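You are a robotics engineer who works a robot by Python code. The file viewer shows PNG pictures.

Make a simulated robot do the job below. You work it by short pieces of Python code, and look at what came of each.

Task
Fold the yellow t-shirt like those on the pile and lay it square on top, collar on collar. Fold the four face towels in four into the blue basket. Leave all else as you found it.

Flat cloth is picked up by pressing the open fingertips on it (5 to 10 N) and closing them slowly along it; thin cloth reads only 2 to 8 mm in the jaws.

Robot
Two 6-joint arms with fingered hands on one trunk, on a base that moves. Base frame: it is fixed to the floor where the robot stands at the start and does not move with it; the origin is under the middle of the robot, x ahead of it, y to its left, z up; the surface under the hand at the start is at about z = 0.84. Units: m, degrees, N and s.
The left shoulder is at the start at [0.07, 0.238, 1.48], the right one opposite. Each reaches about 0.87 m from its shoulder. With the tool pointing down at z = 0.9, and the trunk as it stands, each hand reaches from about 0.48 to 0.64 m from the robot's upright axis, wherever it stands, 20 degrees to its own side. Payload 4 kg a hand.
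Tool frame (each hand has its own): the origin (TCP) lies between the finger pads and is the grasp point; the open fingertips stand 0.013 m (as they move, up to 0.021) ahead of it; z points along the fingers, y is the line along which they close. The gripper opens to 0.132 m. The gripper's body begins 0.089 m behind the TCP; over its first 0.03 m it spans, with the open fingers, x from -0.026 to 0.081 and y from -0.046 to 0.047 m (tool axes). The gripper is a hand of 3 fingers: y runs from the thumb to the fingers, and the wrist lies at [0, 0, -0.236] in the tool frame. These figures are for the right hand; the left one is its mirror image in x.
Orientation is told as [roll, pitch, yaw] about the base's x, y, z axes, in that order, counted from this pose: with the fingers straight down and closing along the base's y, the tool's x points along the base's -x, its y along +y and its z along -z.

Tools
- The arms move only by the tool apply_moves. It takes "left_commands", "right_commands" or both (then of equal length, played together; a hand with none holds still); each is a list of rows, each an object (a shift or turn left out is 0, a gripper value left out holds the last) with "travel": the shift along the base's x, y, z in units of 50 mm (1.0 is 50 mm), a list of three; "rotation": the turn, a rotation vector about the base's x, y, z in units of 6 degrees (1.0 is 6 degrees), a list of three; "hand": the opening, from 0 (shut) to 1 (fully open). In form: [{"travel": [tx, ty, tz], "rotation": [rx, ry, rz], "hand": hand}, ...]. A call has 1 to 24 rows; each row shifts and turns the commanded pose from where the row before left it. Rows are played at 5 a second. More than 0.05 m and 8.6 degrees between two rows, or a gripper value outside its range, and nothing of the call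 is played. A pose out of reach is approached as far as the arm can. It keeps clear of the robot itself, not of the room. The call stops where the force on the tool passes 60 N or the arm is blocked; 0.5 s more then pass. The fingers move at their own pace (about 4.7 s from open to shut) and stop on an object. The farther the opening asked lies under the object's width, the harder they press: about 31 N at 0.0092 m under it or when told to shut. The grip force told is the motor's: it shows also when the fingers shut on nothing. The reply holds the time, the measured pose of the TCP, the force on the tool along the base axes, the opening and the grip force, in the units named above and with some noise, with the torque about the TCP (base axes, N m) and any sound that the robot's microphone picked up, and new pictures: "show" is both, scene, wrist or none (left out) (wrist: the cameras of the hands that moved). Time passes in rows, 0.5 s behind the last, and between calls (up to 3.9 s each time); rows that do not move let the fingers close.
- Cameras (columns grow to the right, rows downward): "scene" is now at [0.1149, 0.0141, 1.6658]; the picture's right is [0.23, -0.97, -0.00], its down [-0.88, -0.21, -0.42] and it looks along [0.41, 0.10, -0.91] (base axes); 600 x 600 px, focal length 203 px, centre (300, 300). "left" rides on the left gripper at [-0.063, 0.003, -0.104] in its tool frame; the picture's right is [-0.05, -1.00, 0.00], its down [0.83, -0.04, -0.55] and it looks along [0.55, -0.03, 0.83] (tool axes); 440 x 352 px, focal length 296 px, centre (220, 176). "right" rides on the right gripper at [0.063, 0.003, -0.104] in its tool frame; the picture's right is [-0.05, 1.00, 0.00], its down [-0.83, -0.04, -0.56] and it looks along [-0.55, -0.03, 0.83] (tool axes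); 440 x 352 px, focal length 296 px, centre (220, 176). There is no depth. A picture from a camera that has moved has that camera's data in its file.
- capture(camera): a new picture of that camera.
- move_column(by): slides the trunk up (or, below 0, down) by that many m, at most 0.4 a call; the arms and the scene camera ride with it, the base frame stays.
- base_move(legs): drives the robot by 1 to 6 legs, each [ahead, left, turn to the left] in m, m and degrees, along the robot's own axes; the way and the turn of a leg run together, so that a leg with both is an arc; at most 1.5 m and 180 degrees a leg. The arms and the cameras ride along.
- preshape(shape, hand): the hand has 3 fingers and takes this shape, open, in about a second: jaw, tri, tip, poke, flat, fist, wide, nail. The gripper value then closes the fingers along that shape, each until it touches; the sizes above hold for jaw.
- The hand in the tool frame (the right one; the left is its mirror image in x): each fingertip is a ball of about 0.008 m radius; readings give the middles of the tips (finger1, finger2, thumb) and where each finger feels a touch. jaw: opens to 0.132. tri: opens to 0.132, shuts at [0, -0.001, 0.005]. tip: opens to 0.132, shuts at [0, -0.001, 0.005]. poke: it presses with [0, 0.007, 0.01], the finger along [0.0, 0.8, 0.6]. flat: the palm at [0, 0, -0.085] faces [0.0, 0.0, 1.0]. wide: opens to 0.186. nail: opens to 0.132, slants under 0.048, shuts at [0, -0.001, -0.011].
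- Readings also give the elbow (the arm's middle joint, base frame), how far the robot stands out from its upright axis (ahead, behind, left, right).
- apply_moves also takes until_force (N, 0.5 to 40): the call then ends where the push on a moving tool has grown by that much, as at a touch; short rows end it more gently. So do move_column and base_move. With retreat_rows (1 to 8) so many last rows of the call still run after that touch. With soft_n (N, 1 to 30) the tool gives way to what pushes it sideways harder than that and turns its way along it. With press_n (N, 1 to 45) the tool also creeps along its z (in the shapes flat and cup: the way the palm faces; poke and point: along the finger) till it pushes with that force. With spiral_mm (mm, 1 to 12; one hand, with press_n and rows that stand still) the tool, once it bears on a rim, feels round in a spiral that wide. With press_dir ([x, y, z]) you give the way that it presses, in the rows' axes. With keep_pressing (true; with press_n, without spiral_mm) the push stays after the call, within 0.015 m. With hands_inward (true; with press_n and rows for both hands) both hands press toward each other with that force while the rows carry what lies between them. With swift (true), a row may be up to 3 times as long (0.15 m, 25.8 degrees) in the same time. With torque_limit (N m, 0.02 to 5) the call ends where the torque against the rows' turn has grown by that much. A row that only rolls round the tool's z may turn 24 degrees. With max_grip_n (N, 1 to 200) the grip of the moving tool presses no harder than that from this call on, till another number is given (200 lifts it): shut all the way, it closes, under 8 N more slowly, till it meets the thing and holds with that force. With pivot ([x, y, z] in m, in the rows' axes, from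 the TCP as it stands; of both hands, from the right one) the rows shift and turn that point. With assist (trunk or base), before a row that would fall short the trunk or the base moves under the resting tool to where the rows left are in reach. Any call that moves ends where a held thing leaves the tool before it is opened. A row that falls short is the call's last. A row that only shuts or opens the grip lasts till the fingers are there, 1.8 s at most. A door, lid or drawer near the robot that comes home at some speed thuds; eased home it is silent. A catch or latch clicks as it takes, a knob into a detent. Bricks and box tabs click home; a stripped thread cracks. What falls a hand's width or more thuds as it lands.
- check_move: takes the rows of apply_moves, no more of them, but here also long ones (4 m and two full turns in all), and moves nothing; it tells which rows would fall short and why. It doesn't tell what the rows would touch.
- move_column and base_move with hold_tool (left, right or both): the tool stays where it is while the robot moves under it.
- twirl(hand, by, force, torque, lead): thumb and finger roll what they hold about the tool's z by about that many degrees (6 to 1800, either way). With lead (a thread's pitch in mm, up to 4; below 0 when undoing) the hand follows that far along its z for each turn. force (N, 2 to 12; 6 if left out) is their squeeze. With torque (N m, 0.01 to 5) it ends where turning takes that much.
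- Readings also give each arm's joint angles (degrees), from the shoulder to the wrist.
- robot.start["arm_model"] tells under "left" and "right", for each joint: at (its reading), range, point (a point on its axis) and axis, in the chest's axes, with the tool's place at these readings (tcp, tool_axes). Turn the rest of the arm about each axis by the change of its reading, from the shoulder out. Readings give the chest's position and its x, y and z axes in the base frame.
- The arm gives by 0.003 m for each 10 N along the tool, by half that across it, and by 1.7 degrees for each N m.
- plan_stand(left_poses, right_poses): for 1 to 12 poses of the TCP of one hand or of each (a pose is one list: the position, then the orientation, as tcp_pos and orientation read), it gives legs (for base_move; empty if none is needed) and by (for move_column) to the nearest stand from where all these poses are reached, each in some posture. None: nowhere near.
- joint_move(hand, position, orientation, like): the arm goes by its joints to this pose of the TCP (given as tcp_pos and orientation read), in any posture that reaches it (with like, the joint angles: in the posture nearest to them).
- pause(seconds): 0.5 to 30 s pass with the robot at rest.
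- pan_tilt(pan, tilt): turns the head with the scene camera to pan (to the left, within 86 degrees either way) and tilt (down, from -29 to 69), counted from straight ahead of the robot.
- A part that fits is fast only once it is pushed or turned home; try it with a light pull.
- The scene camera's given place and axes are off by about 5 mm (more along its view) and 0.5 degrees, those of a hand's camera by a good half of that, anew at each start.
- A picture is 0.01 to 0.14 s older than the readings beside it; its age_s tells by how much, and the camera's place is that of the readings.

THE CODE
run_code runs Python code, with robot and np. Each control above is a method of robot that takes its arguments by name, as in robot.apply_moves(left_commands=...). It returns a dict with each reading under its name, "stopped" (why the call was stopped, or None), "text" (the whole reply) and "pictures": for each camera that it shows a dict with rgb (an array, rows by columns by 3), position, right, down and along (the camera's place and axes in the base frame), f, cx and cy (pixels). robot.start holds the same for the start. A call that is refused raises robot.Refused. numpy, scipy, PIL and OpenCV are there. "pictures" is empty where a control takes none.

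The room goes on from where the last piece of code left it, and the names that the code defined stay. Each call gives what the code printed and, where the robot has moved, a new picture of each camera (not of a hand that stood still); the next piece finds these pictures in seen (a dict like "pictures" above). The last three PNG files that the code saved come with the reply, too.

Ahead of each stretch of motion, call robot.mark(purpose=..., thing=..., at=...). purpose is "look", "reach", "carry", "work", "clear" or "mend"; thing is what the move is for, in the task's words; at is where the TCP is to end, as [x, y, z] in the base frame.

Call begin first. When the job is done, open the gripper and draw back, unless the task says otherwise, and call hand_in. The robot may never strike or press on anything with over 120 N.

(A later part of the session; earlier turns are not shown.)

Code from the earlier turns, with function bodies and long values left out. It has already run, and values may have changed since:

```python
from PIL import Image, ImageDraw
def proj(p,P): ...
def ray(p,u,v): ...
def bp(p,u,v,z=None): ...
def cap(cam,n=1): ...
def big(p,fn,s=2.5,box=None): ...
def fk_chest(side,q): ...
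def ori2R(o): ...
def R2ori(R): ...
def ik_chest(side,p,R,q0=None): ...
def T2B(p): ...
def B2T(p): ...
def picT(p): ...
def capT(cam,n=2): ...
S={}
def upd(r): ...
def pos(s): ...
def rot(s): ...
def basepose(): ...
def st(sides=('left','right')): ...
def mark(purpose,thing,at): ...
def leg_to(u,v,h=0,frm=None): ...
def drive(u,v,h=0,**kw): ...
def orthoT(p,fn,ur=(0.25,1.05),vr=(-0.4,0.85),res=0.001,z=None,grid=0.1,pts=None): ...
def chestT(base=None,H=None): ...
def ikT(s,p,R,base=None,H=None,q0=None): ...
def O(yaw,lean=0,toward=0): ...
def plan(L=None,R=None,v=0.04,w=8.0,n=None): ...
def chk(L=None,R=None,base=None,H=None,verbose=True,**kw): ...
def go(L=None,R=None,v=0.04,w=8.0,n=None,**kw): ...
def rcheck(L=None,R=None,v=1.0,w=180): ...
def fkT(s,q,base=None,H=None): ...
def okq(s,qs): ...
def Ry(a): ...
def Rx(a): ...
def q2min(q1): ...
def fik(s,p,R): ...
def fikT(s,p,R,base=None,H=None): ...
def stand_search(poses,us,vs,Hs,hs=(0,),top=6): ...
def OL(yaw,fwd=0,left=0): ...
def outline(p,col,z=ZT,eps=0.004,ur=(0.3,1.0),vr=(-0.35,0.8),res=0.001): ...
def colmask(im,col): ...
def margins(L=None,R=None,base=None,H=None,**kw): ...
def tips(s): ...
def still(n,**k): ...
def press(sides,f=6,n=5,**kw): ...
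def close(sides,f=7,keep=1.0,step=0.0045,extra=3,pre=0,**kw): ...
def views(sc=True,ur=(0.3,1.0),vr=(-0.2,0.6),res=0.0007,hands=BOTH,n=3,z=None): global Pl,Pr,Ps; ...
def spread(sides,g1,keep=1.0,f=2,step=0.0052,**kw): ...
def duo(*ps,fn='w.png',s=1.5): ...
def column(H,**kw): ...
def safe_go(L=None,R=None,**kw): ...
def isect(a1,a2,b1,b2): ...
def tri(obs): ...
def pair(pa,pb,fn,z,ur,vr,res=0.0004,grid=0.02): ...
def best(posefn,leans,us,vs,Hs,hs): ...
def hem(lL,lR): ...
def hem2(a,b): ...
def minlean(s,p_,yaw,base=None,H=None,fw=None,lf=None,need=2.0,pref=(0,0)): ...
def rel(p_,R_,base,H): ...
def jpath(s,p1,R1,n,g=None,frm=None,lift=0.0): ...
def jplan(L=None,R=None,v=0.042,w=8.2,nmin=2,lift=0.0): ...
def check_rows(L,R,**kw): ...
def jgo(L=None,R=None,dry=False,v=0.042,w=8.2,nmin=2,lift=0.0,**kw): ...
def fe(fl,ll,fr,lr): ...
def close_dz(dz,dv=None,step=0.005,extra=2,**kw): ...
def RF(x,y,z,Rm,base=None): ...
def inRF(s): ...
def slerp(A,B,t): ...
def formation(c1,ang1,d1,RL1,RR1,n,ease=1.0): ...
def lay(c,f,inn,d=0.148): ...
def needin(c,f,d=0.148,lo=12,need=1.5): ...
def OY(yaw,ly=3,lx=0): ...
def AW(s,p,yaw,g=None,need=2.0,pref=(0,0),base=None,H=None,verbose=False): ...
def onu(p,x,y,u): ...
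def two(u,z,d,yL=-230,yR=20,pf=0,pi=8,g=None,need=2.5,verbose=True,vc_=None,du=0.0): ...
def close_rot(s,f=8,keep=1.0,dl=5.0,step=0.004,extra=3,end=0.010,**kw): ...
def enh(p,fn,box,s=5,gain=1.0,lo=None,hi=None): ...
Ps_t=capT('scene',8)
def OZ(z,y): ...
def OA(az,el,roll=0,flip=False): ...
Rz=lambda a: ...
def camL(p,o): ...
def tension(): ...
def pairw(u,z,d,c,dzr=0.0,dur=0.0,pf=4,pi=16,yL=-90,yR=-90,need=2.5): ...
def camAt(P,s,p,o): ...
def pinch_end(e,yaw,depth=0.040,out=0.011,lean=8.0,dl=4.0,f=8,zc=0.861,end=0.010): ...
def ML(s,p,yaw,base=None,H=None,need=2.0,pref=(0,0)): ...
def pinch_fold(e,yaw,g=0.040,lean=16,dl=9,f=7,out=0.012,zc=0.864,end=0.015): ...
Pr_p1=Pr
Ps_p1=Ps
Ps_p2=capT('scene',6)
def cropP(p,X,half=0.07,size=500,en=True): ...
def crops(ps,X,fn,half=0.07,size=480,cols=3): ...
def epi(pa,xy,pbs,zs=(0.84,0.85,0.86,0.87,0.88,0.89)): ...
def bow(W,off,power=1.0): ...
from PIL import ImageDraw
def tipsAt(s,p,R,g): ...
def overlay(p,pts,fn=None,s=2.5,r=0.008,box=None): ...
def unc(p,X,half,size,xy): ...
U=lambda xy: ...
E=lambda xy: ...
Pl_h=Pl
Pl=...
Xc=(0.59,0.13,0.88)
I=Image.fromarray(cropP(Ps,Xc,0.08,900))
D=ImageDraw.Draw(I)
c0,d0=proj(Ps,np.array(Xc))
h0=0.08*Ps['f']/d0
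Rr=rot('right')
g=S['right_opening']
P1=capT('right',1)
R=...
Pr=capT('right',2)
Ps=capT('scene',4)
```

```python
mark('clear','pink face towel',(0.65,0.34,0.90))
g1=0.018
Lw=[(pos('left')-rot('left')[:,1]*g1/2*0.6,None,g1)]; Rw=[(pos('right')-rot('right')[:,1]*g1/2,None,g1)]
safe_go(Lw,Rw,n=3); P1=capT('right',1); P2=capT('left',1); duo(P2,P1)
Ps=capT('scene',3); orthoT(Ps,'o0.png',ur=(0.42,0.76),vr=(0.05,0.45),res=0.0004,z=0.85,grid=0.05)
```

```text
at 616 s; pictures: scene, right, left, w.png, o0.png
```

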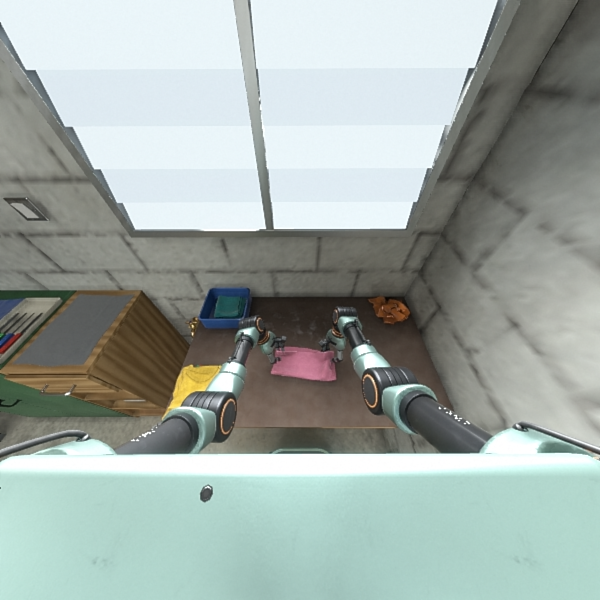

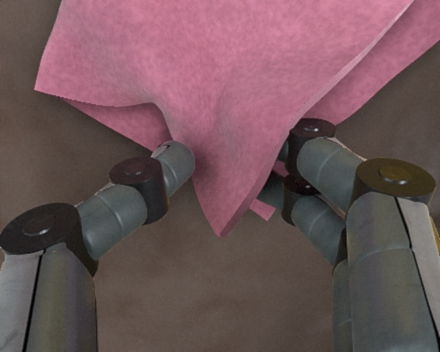

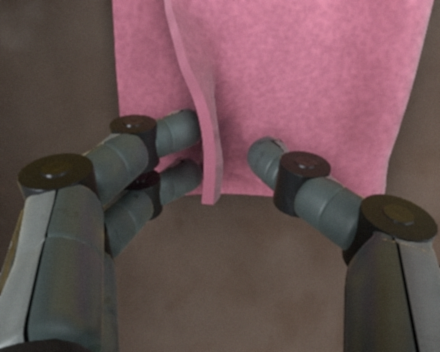

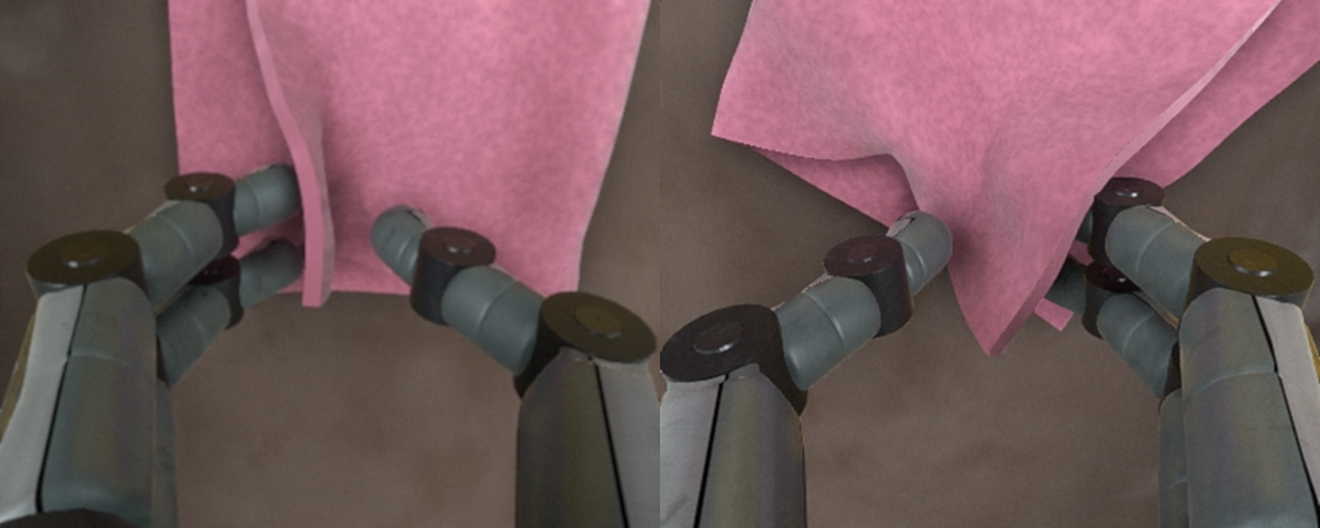

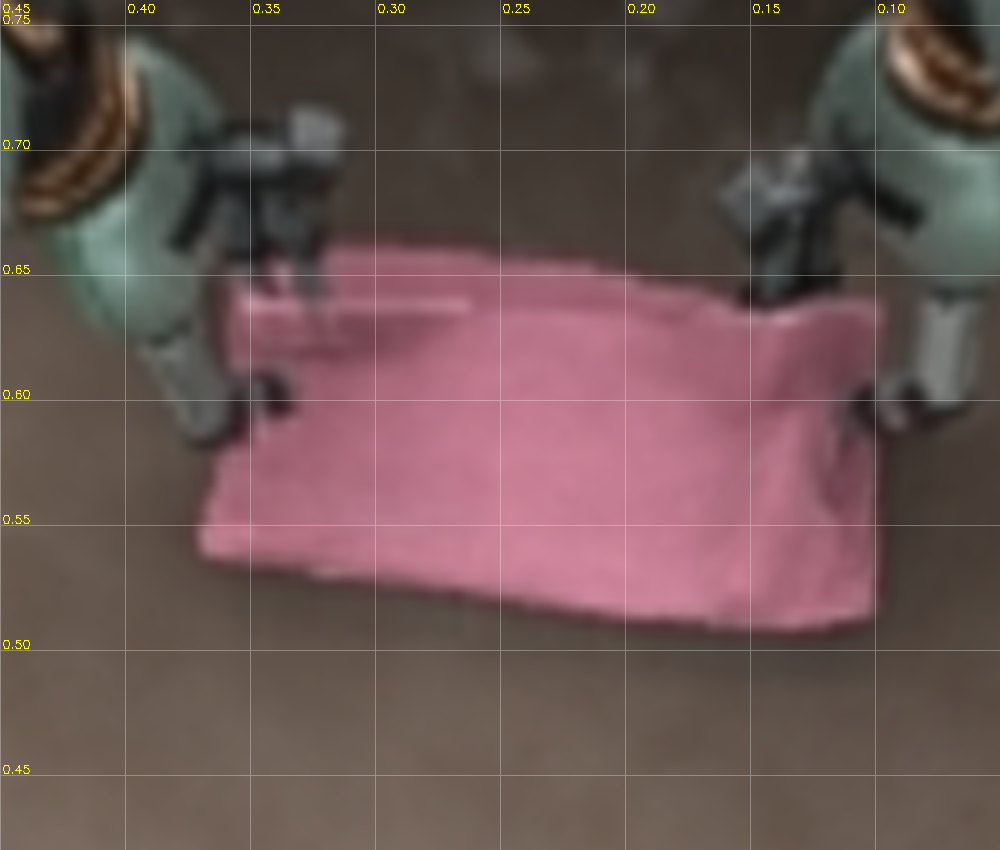

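```python
pl,pr=pos('left'),pos('right')
L=[AW('left',pl+[0.036,0,-0.004],-96,None,pref=(4,-18),need=1.5,verbose=True),AW('left',pl+[0.045,0.01,0.05],-105,0.03,pref=(4,-18),need=1.5,verbose=True)]
R=[AW('right',pr+[0.038,0.002,-0.005],-58,None,pref=(-4,10),need=1.5,verbose=True),AW('right',pr+[0.047,-0.01,0.05],-55,0.03,pref=(-2,10),need=1.5,verbose=True)]
safe_go(L,R,v=[0.014,0.028]); st()
views(ur=(0.42,0.76),vr=(0.05,0.45),res=0.0004,z=0.85)
poses=[('left',(0.60,0.35,0.861),OY(-183,8)),('left',(0.60,0.335,0.856),OY(-183,12)),('left',(0.578,0.15,0.885),OL(-184,-6,-6)),('left',(0.576,0.128,0.875),OL(-184,-8,-8)),('left',(0.585,0.215,0.86),OY(-184,25))]
print(stand_search(poses,np.arange(0.04,0.2,0.02),(0.005,0.02,0.04),(1.43,1.46,1.49)))
print(stand_search(poses,np.arange(0.04,0.2,0.02),(0.005,0.02,0.04),(1.49,)))
```

```text
left [0.651 0.337 0.87 ] -96 4 -18
left [0.66  0.347 0.924] -105 4 -18
right [0.64  0.123 0.871] -58 -4 10
right [0.649 0.111 0.926] -55 -2 10
left pos [0.66   0.347  0.9236] ori [   8.5  -16.4 -106.3] F [ 0.4 -0.1  0.3] open 0.0306 grip 0.2 q [25.1, -7.4, 0.0, 58.1, 11.3, -78.7, -13.9]
right pos [0.6491 0.1115 0.9258] ori [  4.    9.2 -55. ] F [-0.  -0.2  0.4] open 0.0308 grip 0.0 q [27.6, -6.7, 0.0, 56.3, 4.0, -85.4, -32.0]
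t 617.4 base [ 0.099  0.248 -0.2  ] H 1.4903 stopped: None
[(5.3, 0.04, 0.005, 1.46, 0), (4.0, 0.04, 0.005, 1.43, 0), (3.9, 0.04, 0.02, 1.46, 0), (3.8, 0.06, 0.005, 1.49, 0), (3.0, 0.06, 0.02, 1.49, 0), (2.9, 0.06, 0.005, 1.46, 0)]
[(3.8, 0.06, 0.005, 1.49, 0), (3.0, 0.06, 0.02, 1.49, 0), (2.0, 0.08, 0.005, 1.49, 0), (1.3, 0.06, 0.04, 1.49, 0), (0.7, 0.08, 0.02, 1.49, 0), (0.0, 0.1, 0.005, 1.49, 0)]
at 617 s; pictures: scene, right, left, o0.png, w.png
```

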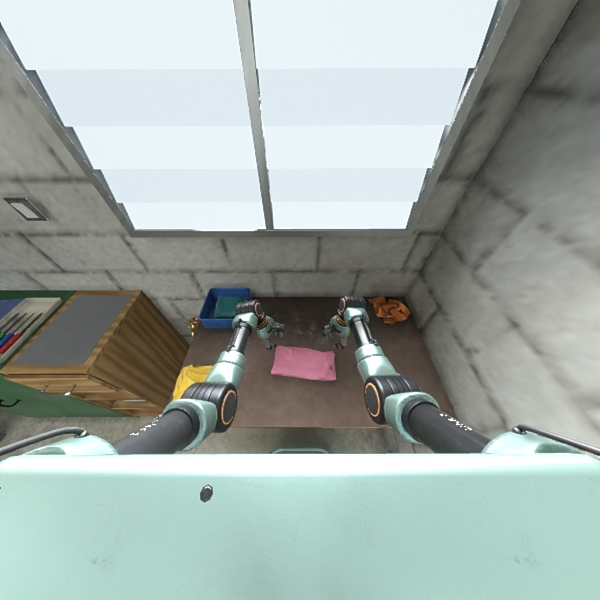

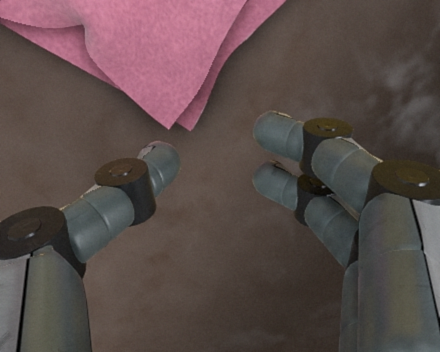

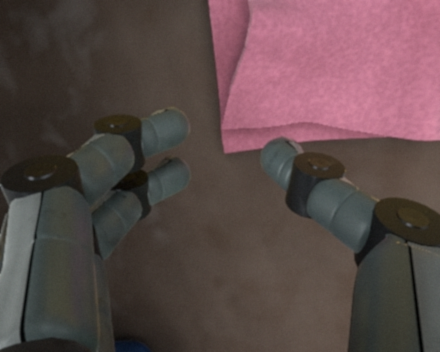

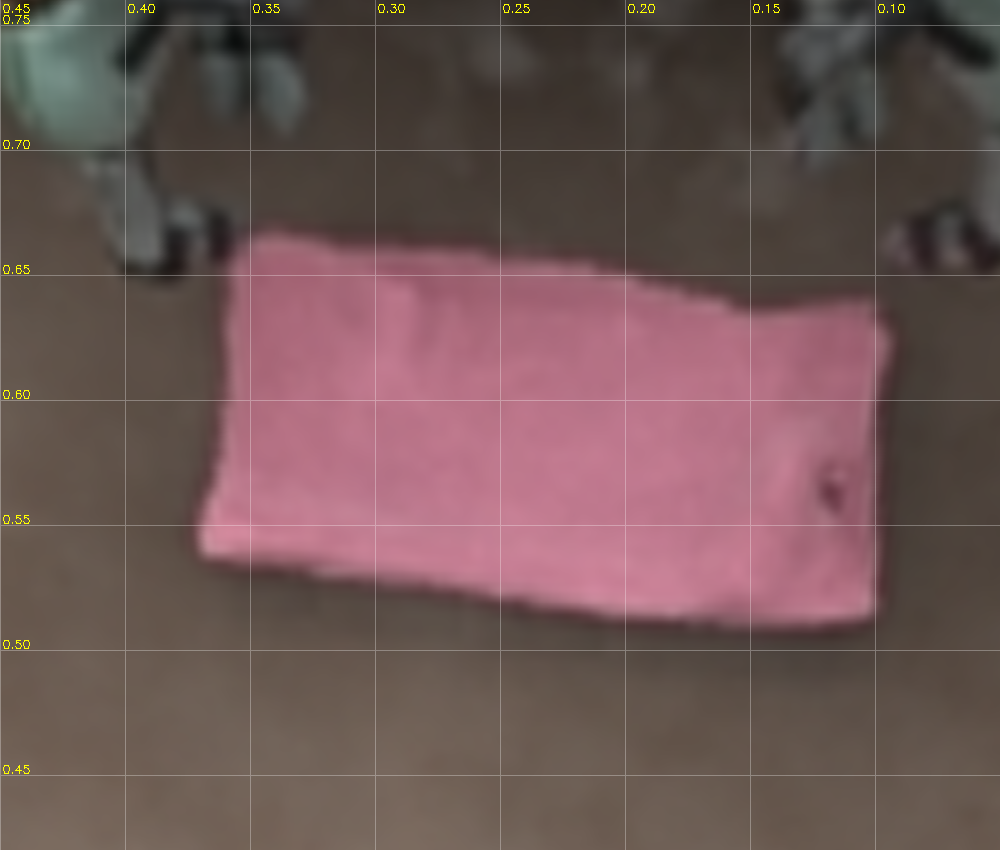

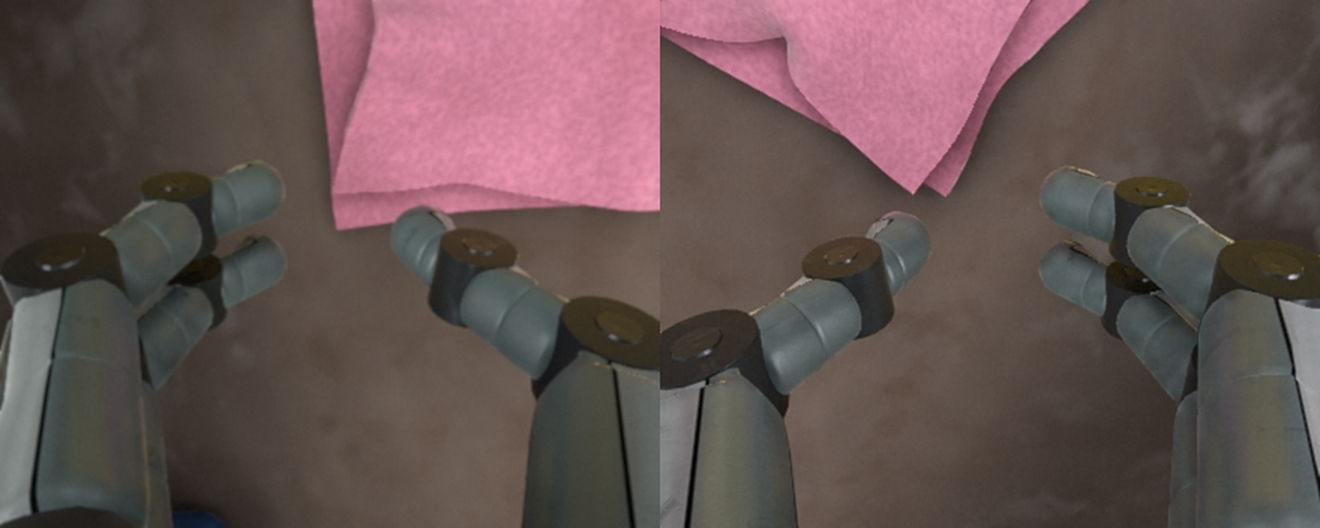

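```python
Ps_o=capT('scene',8)
crops([Ps_o,Ps_p2,Ps_p1,Ps_t,Pr_p1,Pl_h],(0.88,-0.215,0.865),'o0.png',half=0.13,size=480)
orthoT(Pr_p1,'o1.png',ur=(0.74,1.04),vr=(-0.37,-0.07),res=0.0003,z=0.86,grid=0.05)
```

```text
at 617 s; pictures: o0.png, o1.png
```

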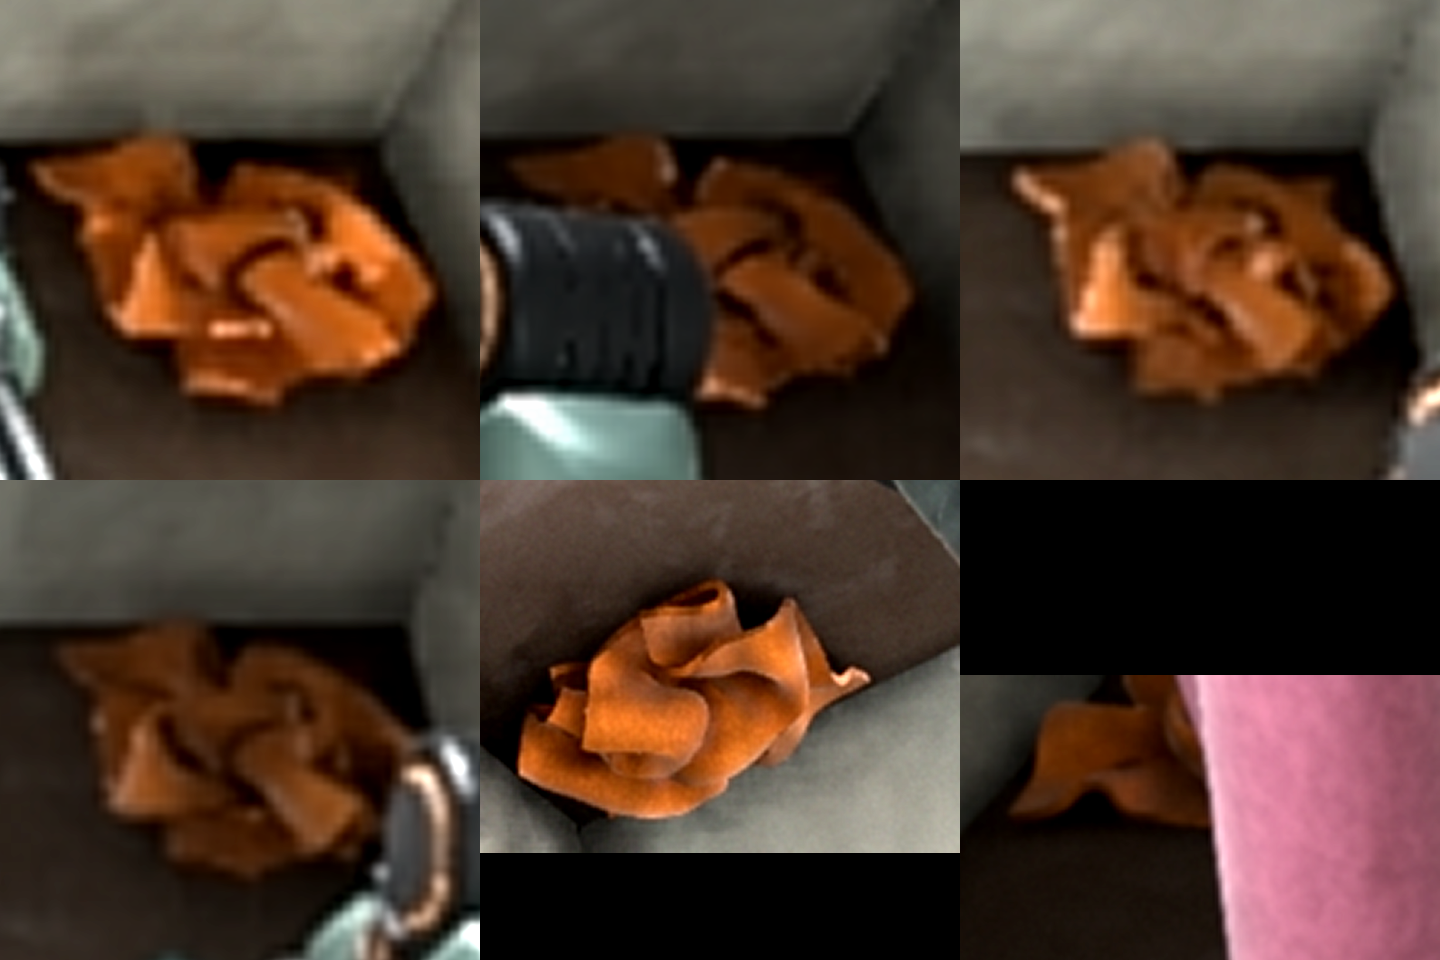

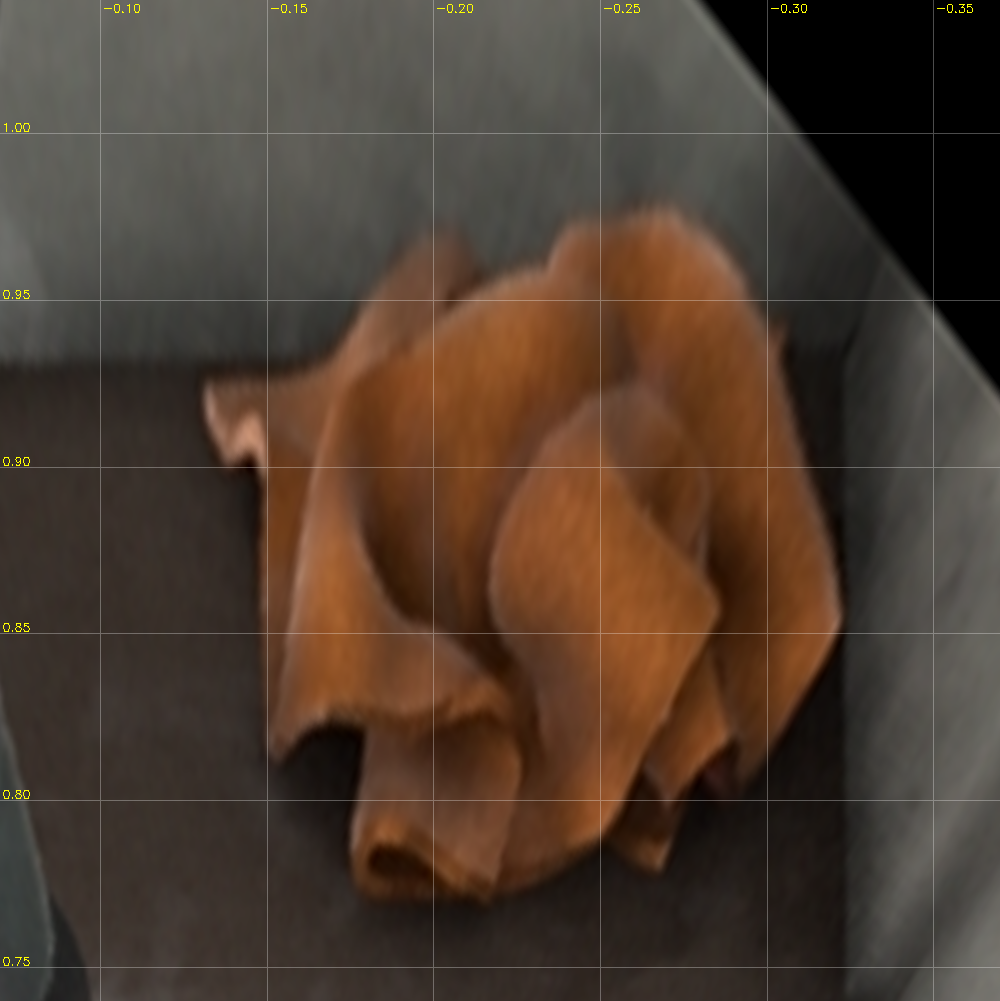

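```python
mark('reach','pink face towel',(0.60,0.348,0.861))
drive(0.06,0.012,0)
Rw=AW('right',(0.64,-0.12,1.045),-45,0.03,pref=(6,6),need=3,verbose=True)
jgo(L=((0.60,0.348,0.91),OY(-184,8),0.0355),R=Rw,lift=0.02); st()
views(ur=(0.42,0.76),vr=(0.05,0.45),res=0.0004,z=0.848); Pr_o1=Pr
orthoT(Pl,'o1.png',ur=(0.52,0.70),vr=(0.24,0.44),res=0.0003,z=0.846,grid=0.02)
```

```text
right [ 0.64  -0.12   1.045] -45 2 8
left pos [0.6008 0.3492 0.9089] ori [  8.   -0.3 176.1] F [ 0.8 -0.1  0.2] open 0.0361 grip 0.1 q [27.2, 13.7, 0.0, 52.1, 20.1, -82.2, -103.8]
right pos [ 0.641  -0.1187  1.0444] ori [  7.2   4.  -44.9] F [-0.4 -0.2  0.2] open 0.0311 grip 0.2 q [29.8, -9.2, 0.0, 74.4, -0.3, -101.4, -40.3]
t 622.9 base [0.06  0.011 0.5  ] H 1.4904 stopped: None
at 623 s; pictures: scene, right, left, o0.png, w.png, o1.png
```

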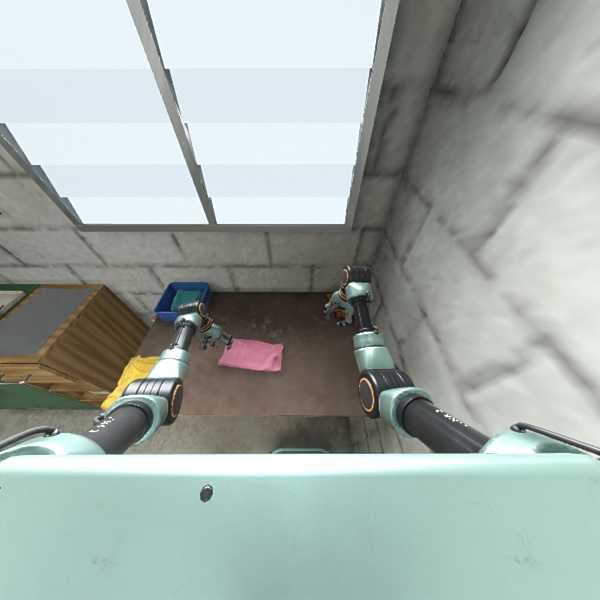

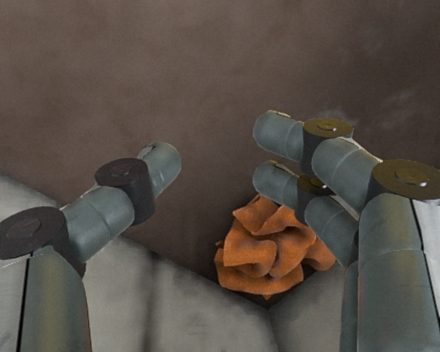

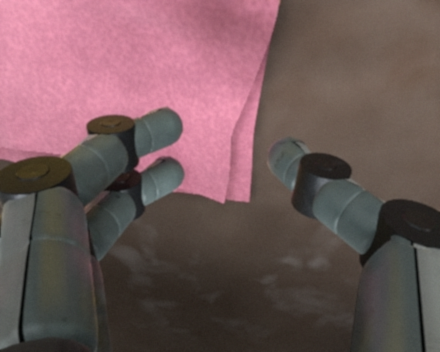

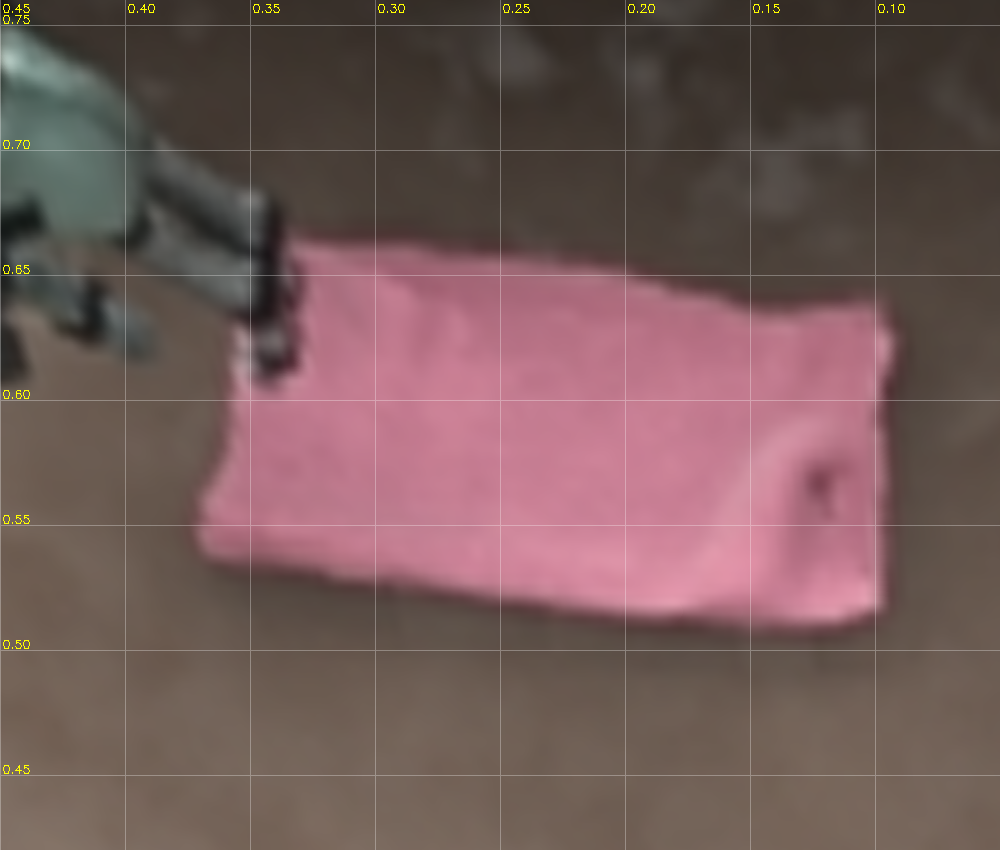

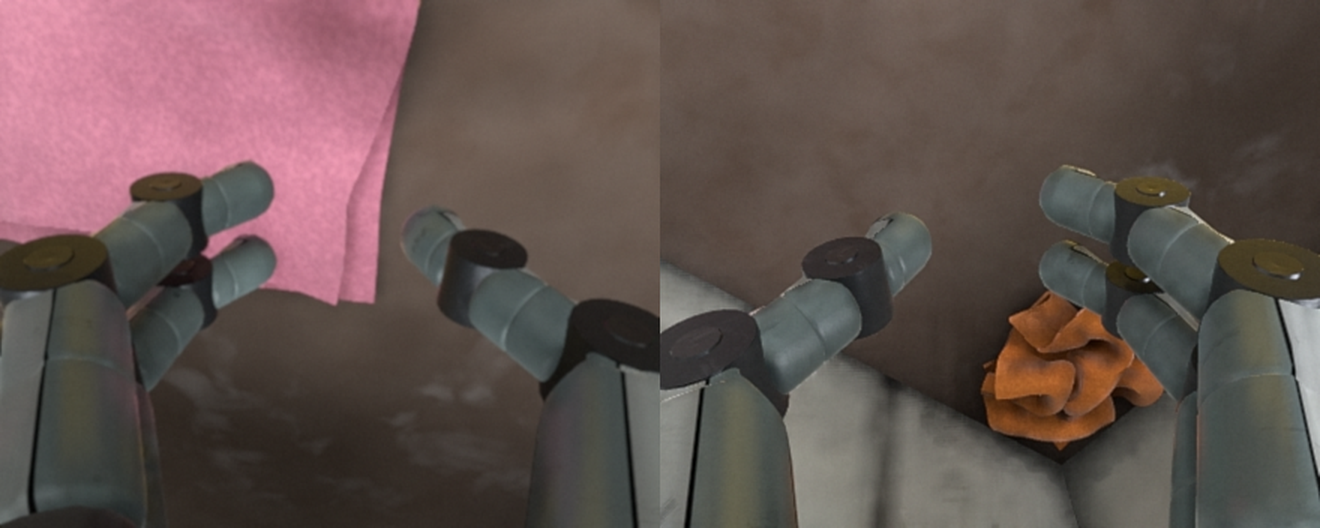

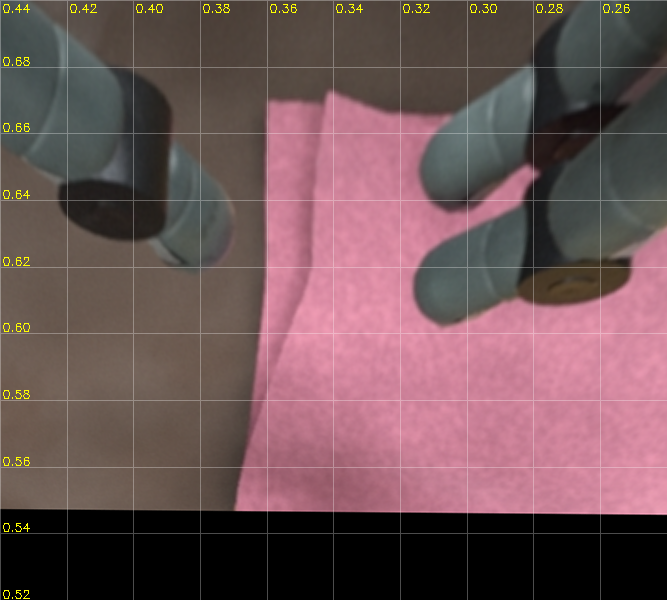

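```python
P1=pinch_end((0.598,0.362),-186,depth=0.042); st(['left'])
P2=capT('left',1); duo(P1,P2)
```

```text
pressed [[0.582, 0.3207, 0.8559], [0.6062, 0.3193, 0.8561], [0.5998, 0.3738, 0.8494]] [-1.4  0.7  7.9]
closed [[0.5851, 0.3279, 0.8539], [0.6083, 0.3261, 0.8548], [0.5982, 0.3438, 0.8527]] 0.0099 30.8
left pos [0.5974 0.3352 0.8557] ori [ 11.9   0.5 174.2] F [0.8 4.8 7.2] open 0.0099 grip 30.8 q [34.2, 12.3, 0.0, 29.8, 23.5, -68.6, -112.7]
t 627.8 base [0.06  0.011 0.5  ] H 1.4904 stopped: None
at 628 s; pictures: scene, left, w.png
```

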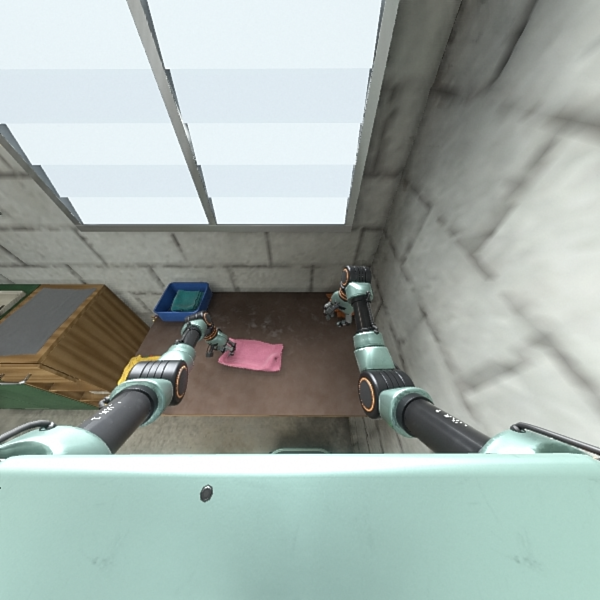

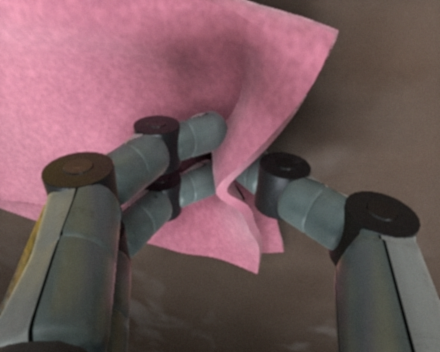

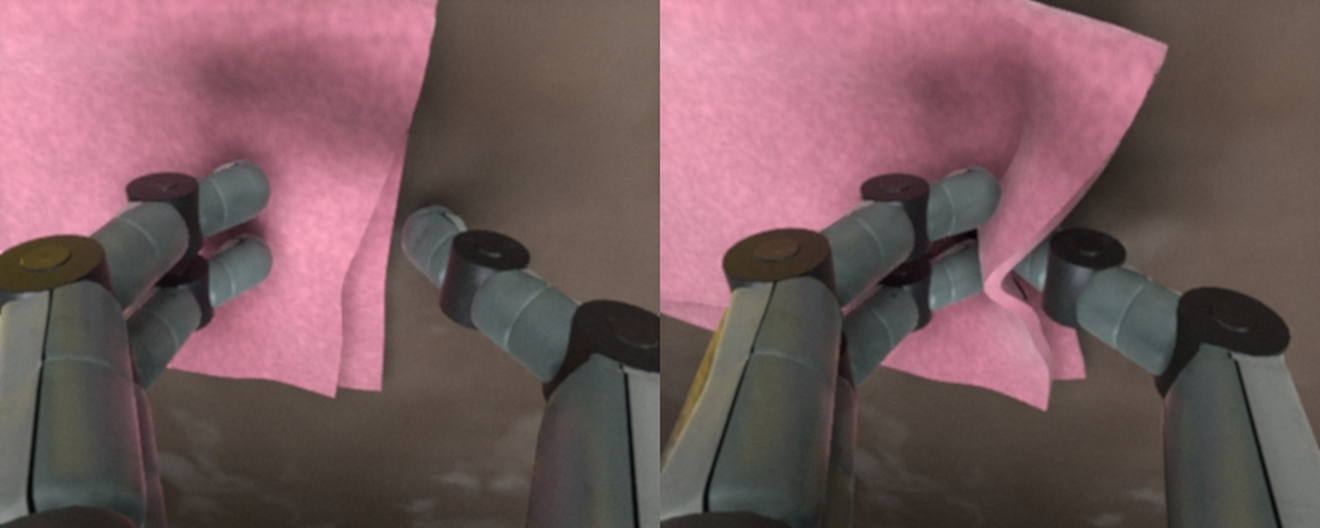

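```python
mark('work','pink face towel',(0.575,0.135,0.874))
safe_go([((0.597,0.333,0.875),OY(-186,12),None),((0.595,0.318,0.908),OY(-186,12),None)],None,v=[0.012,0.02]); st(['left'])
views(ur=(0.42,0.76),vr=(0.05,0.45),res=0.0004,z=0.848,hands=('left',)); duo(Pl,s=2)
```

```text
left pos [0.5922 0.3141 0.9055] ori [ 12.   -0.4 173.9] F [ 0.8 -0.1  0. ] open 0.0099 grip 30.8 q [25.5, 11.9, 0.0, 54.2, 22.5, -83.6, -105.0]
t 629.2 base [0.06  0.011 0.5  ] H 1.4904 stopped: None
at 629 s; pictures: scene, left, o0.png, w.png
```

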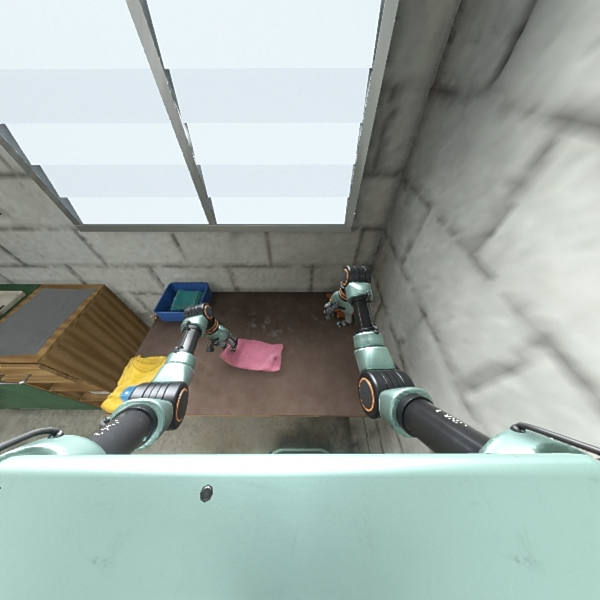

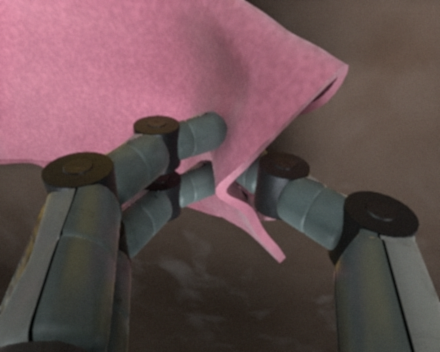

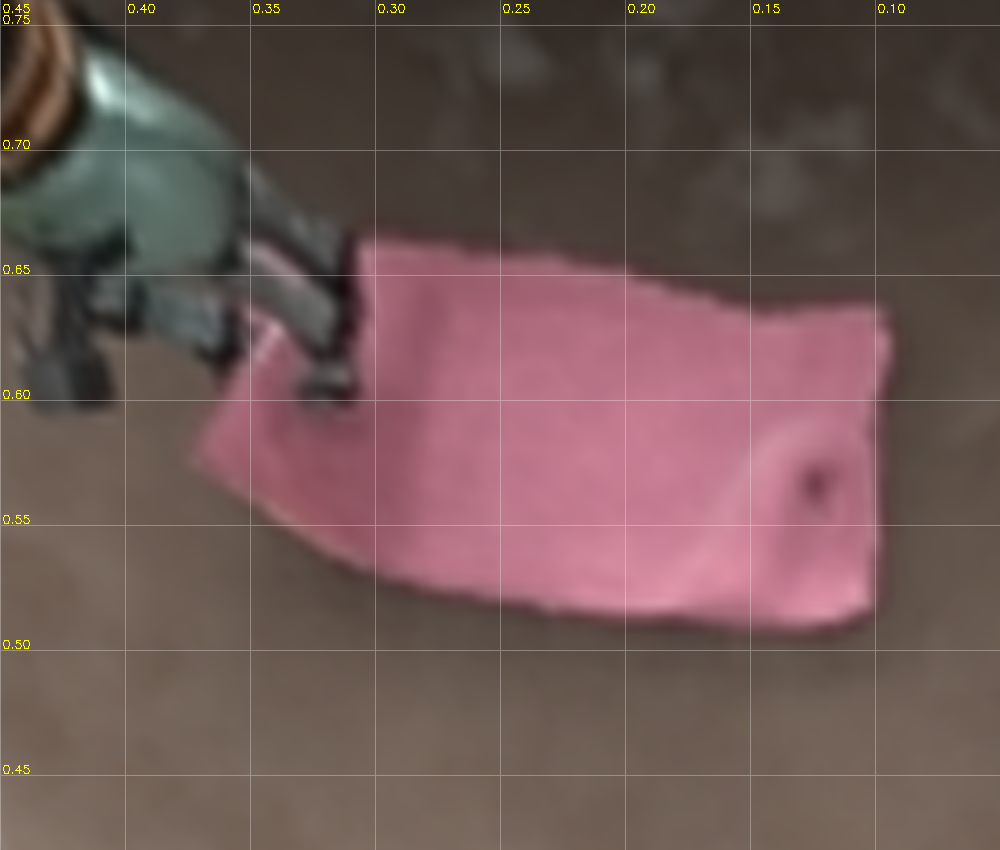

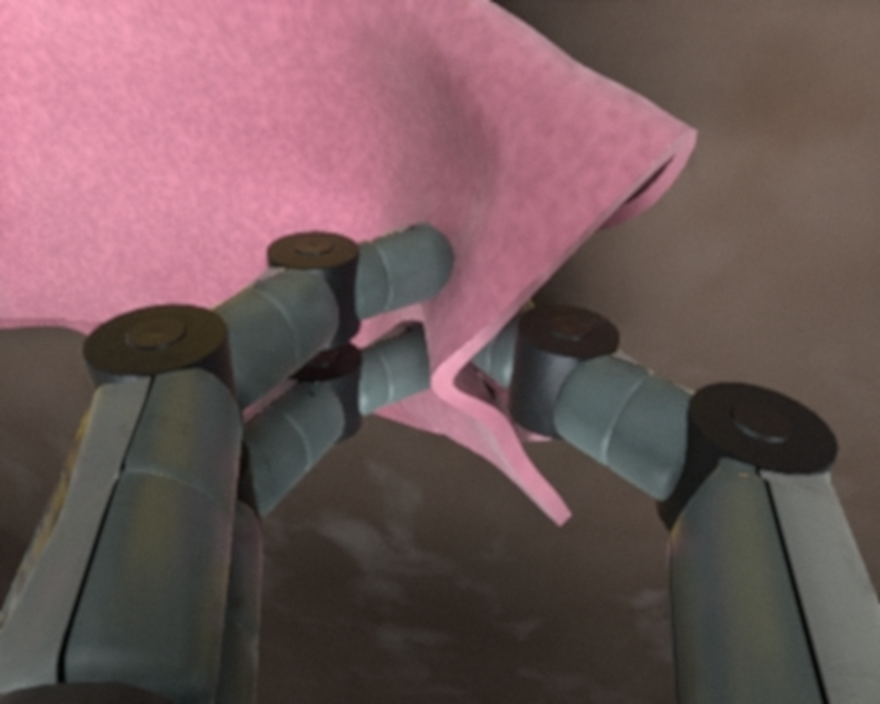

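```python
Pl=capT('left',4)
pts=[(0.67,0.36,0.844),(0.64,0.36,0.844),(0.60,0.362,0.844),(0.57,0.366,0.844),(0.667,0.33,0.844),(0.665,0.30,0.844)]
print([proj(Pl,np.array(p))[0].round().tolist() for p in pts])
overlay(Pl,[np.array(p) for p in pts],'o0.png',s=5,r=0.002,box=(160,40,380,290))
Ps=capT('scene',8); Image.fromarray(cropP(Ps,(0.61,0.33,0.87),0.09,700)).save('o1.png')
```

```text
[[311.0, 220.0], [316.0, 184.0], [328.0, 125.0], [345.0, 69.0], [267.0, 213.0], [225.0, 207.0]]
at 629 s; pictures: o0.png, o1.png
```

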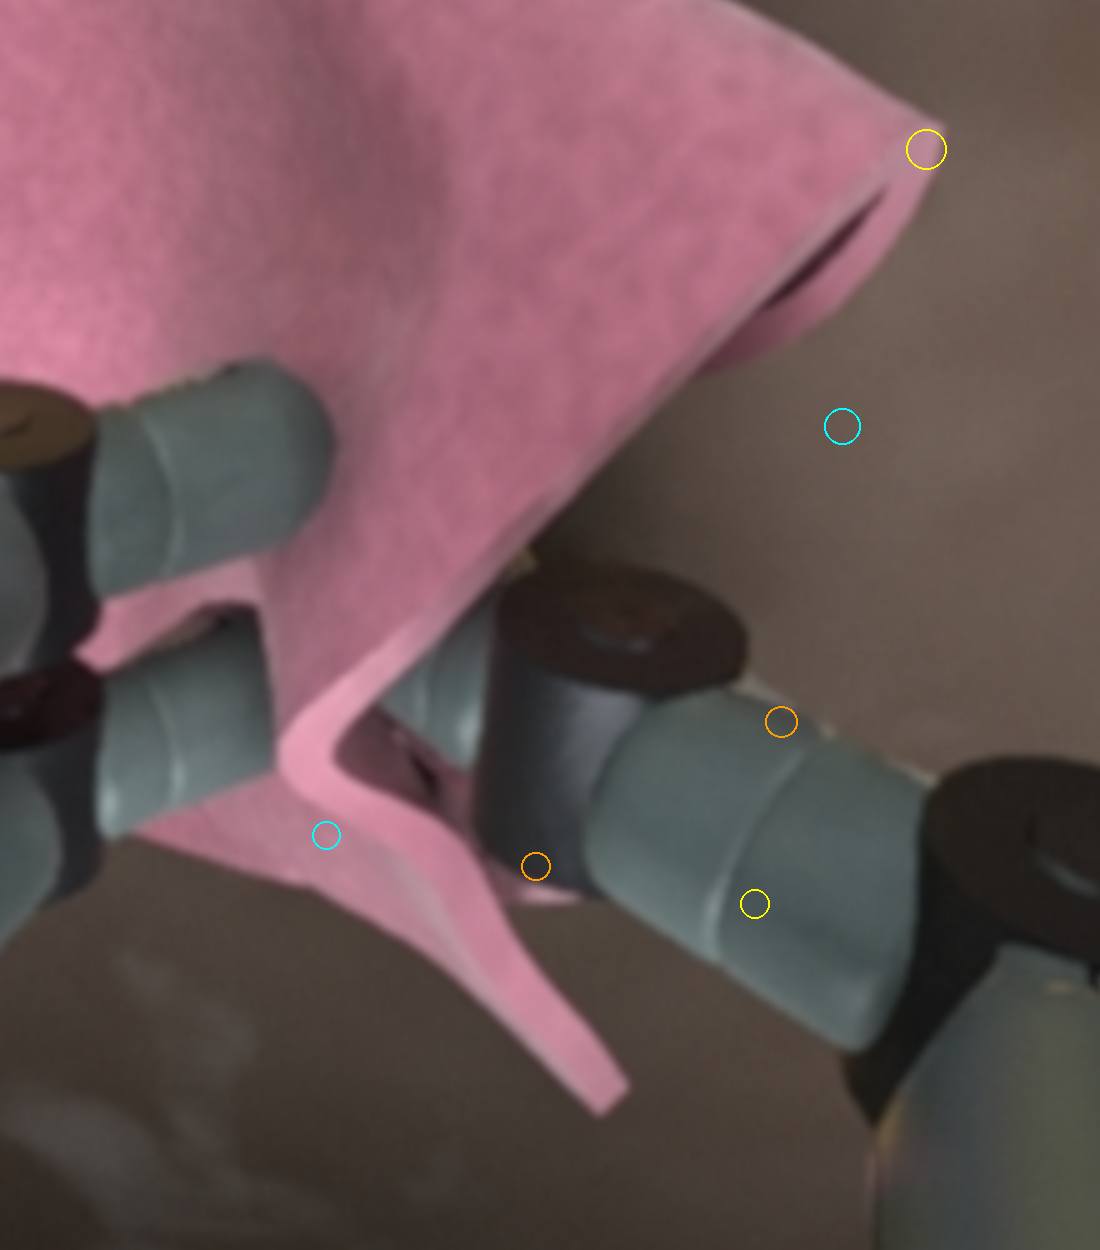

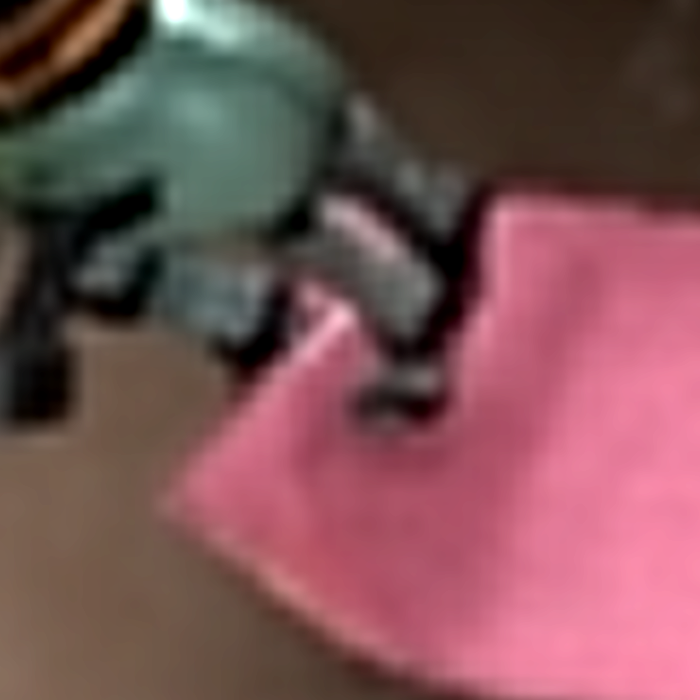

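```python
L=[AW('left',(0.591,0.285,0.923),-186,None,pref=(0,-8),verbose=True),AW('left',(0.584,0.22,0.921),-186,None,pref=(0,-2),verbose=True),AW('left',(0.578,0.166,0.904),-186,None,pref=(0,0),verbose=True),AW('left',(0.576,0.146,0.887),-186,None,pref=(0,0),verbose=True)]
safe_go(L,None,v=[0.025,0.028,0.025,0.018]); st(['left'])
views(ur=(0.42,0.72),vr=(0.03,0.42),res=0.0004,z=0.85,hands=('left',)); duo(Pl,s=2)
```

```text
left [0.591 0.285 0.923] -186 0 -8
left [0.584 0.22  0.921] -186 0 -2
left [0.578 0.166 0.904] -186 -4 -4
left [0.576 0.146 0.887] -186 -6 -4
left pos [0.5758 0.1445 0.887 ] ori [  4.7  -5.8 173.5] F [ 1.   0.1 -0.1] open 0.0099 grip 31.1 q [26.5, -9.8, 0.0, 50.3, -4.2, -82.9, -90.9]
t 631.7 base [0.06  0.011 0.5  ] H 1.4904 stopped: None
at 632 s; pictures: scene, left, o0.png, w.png
```

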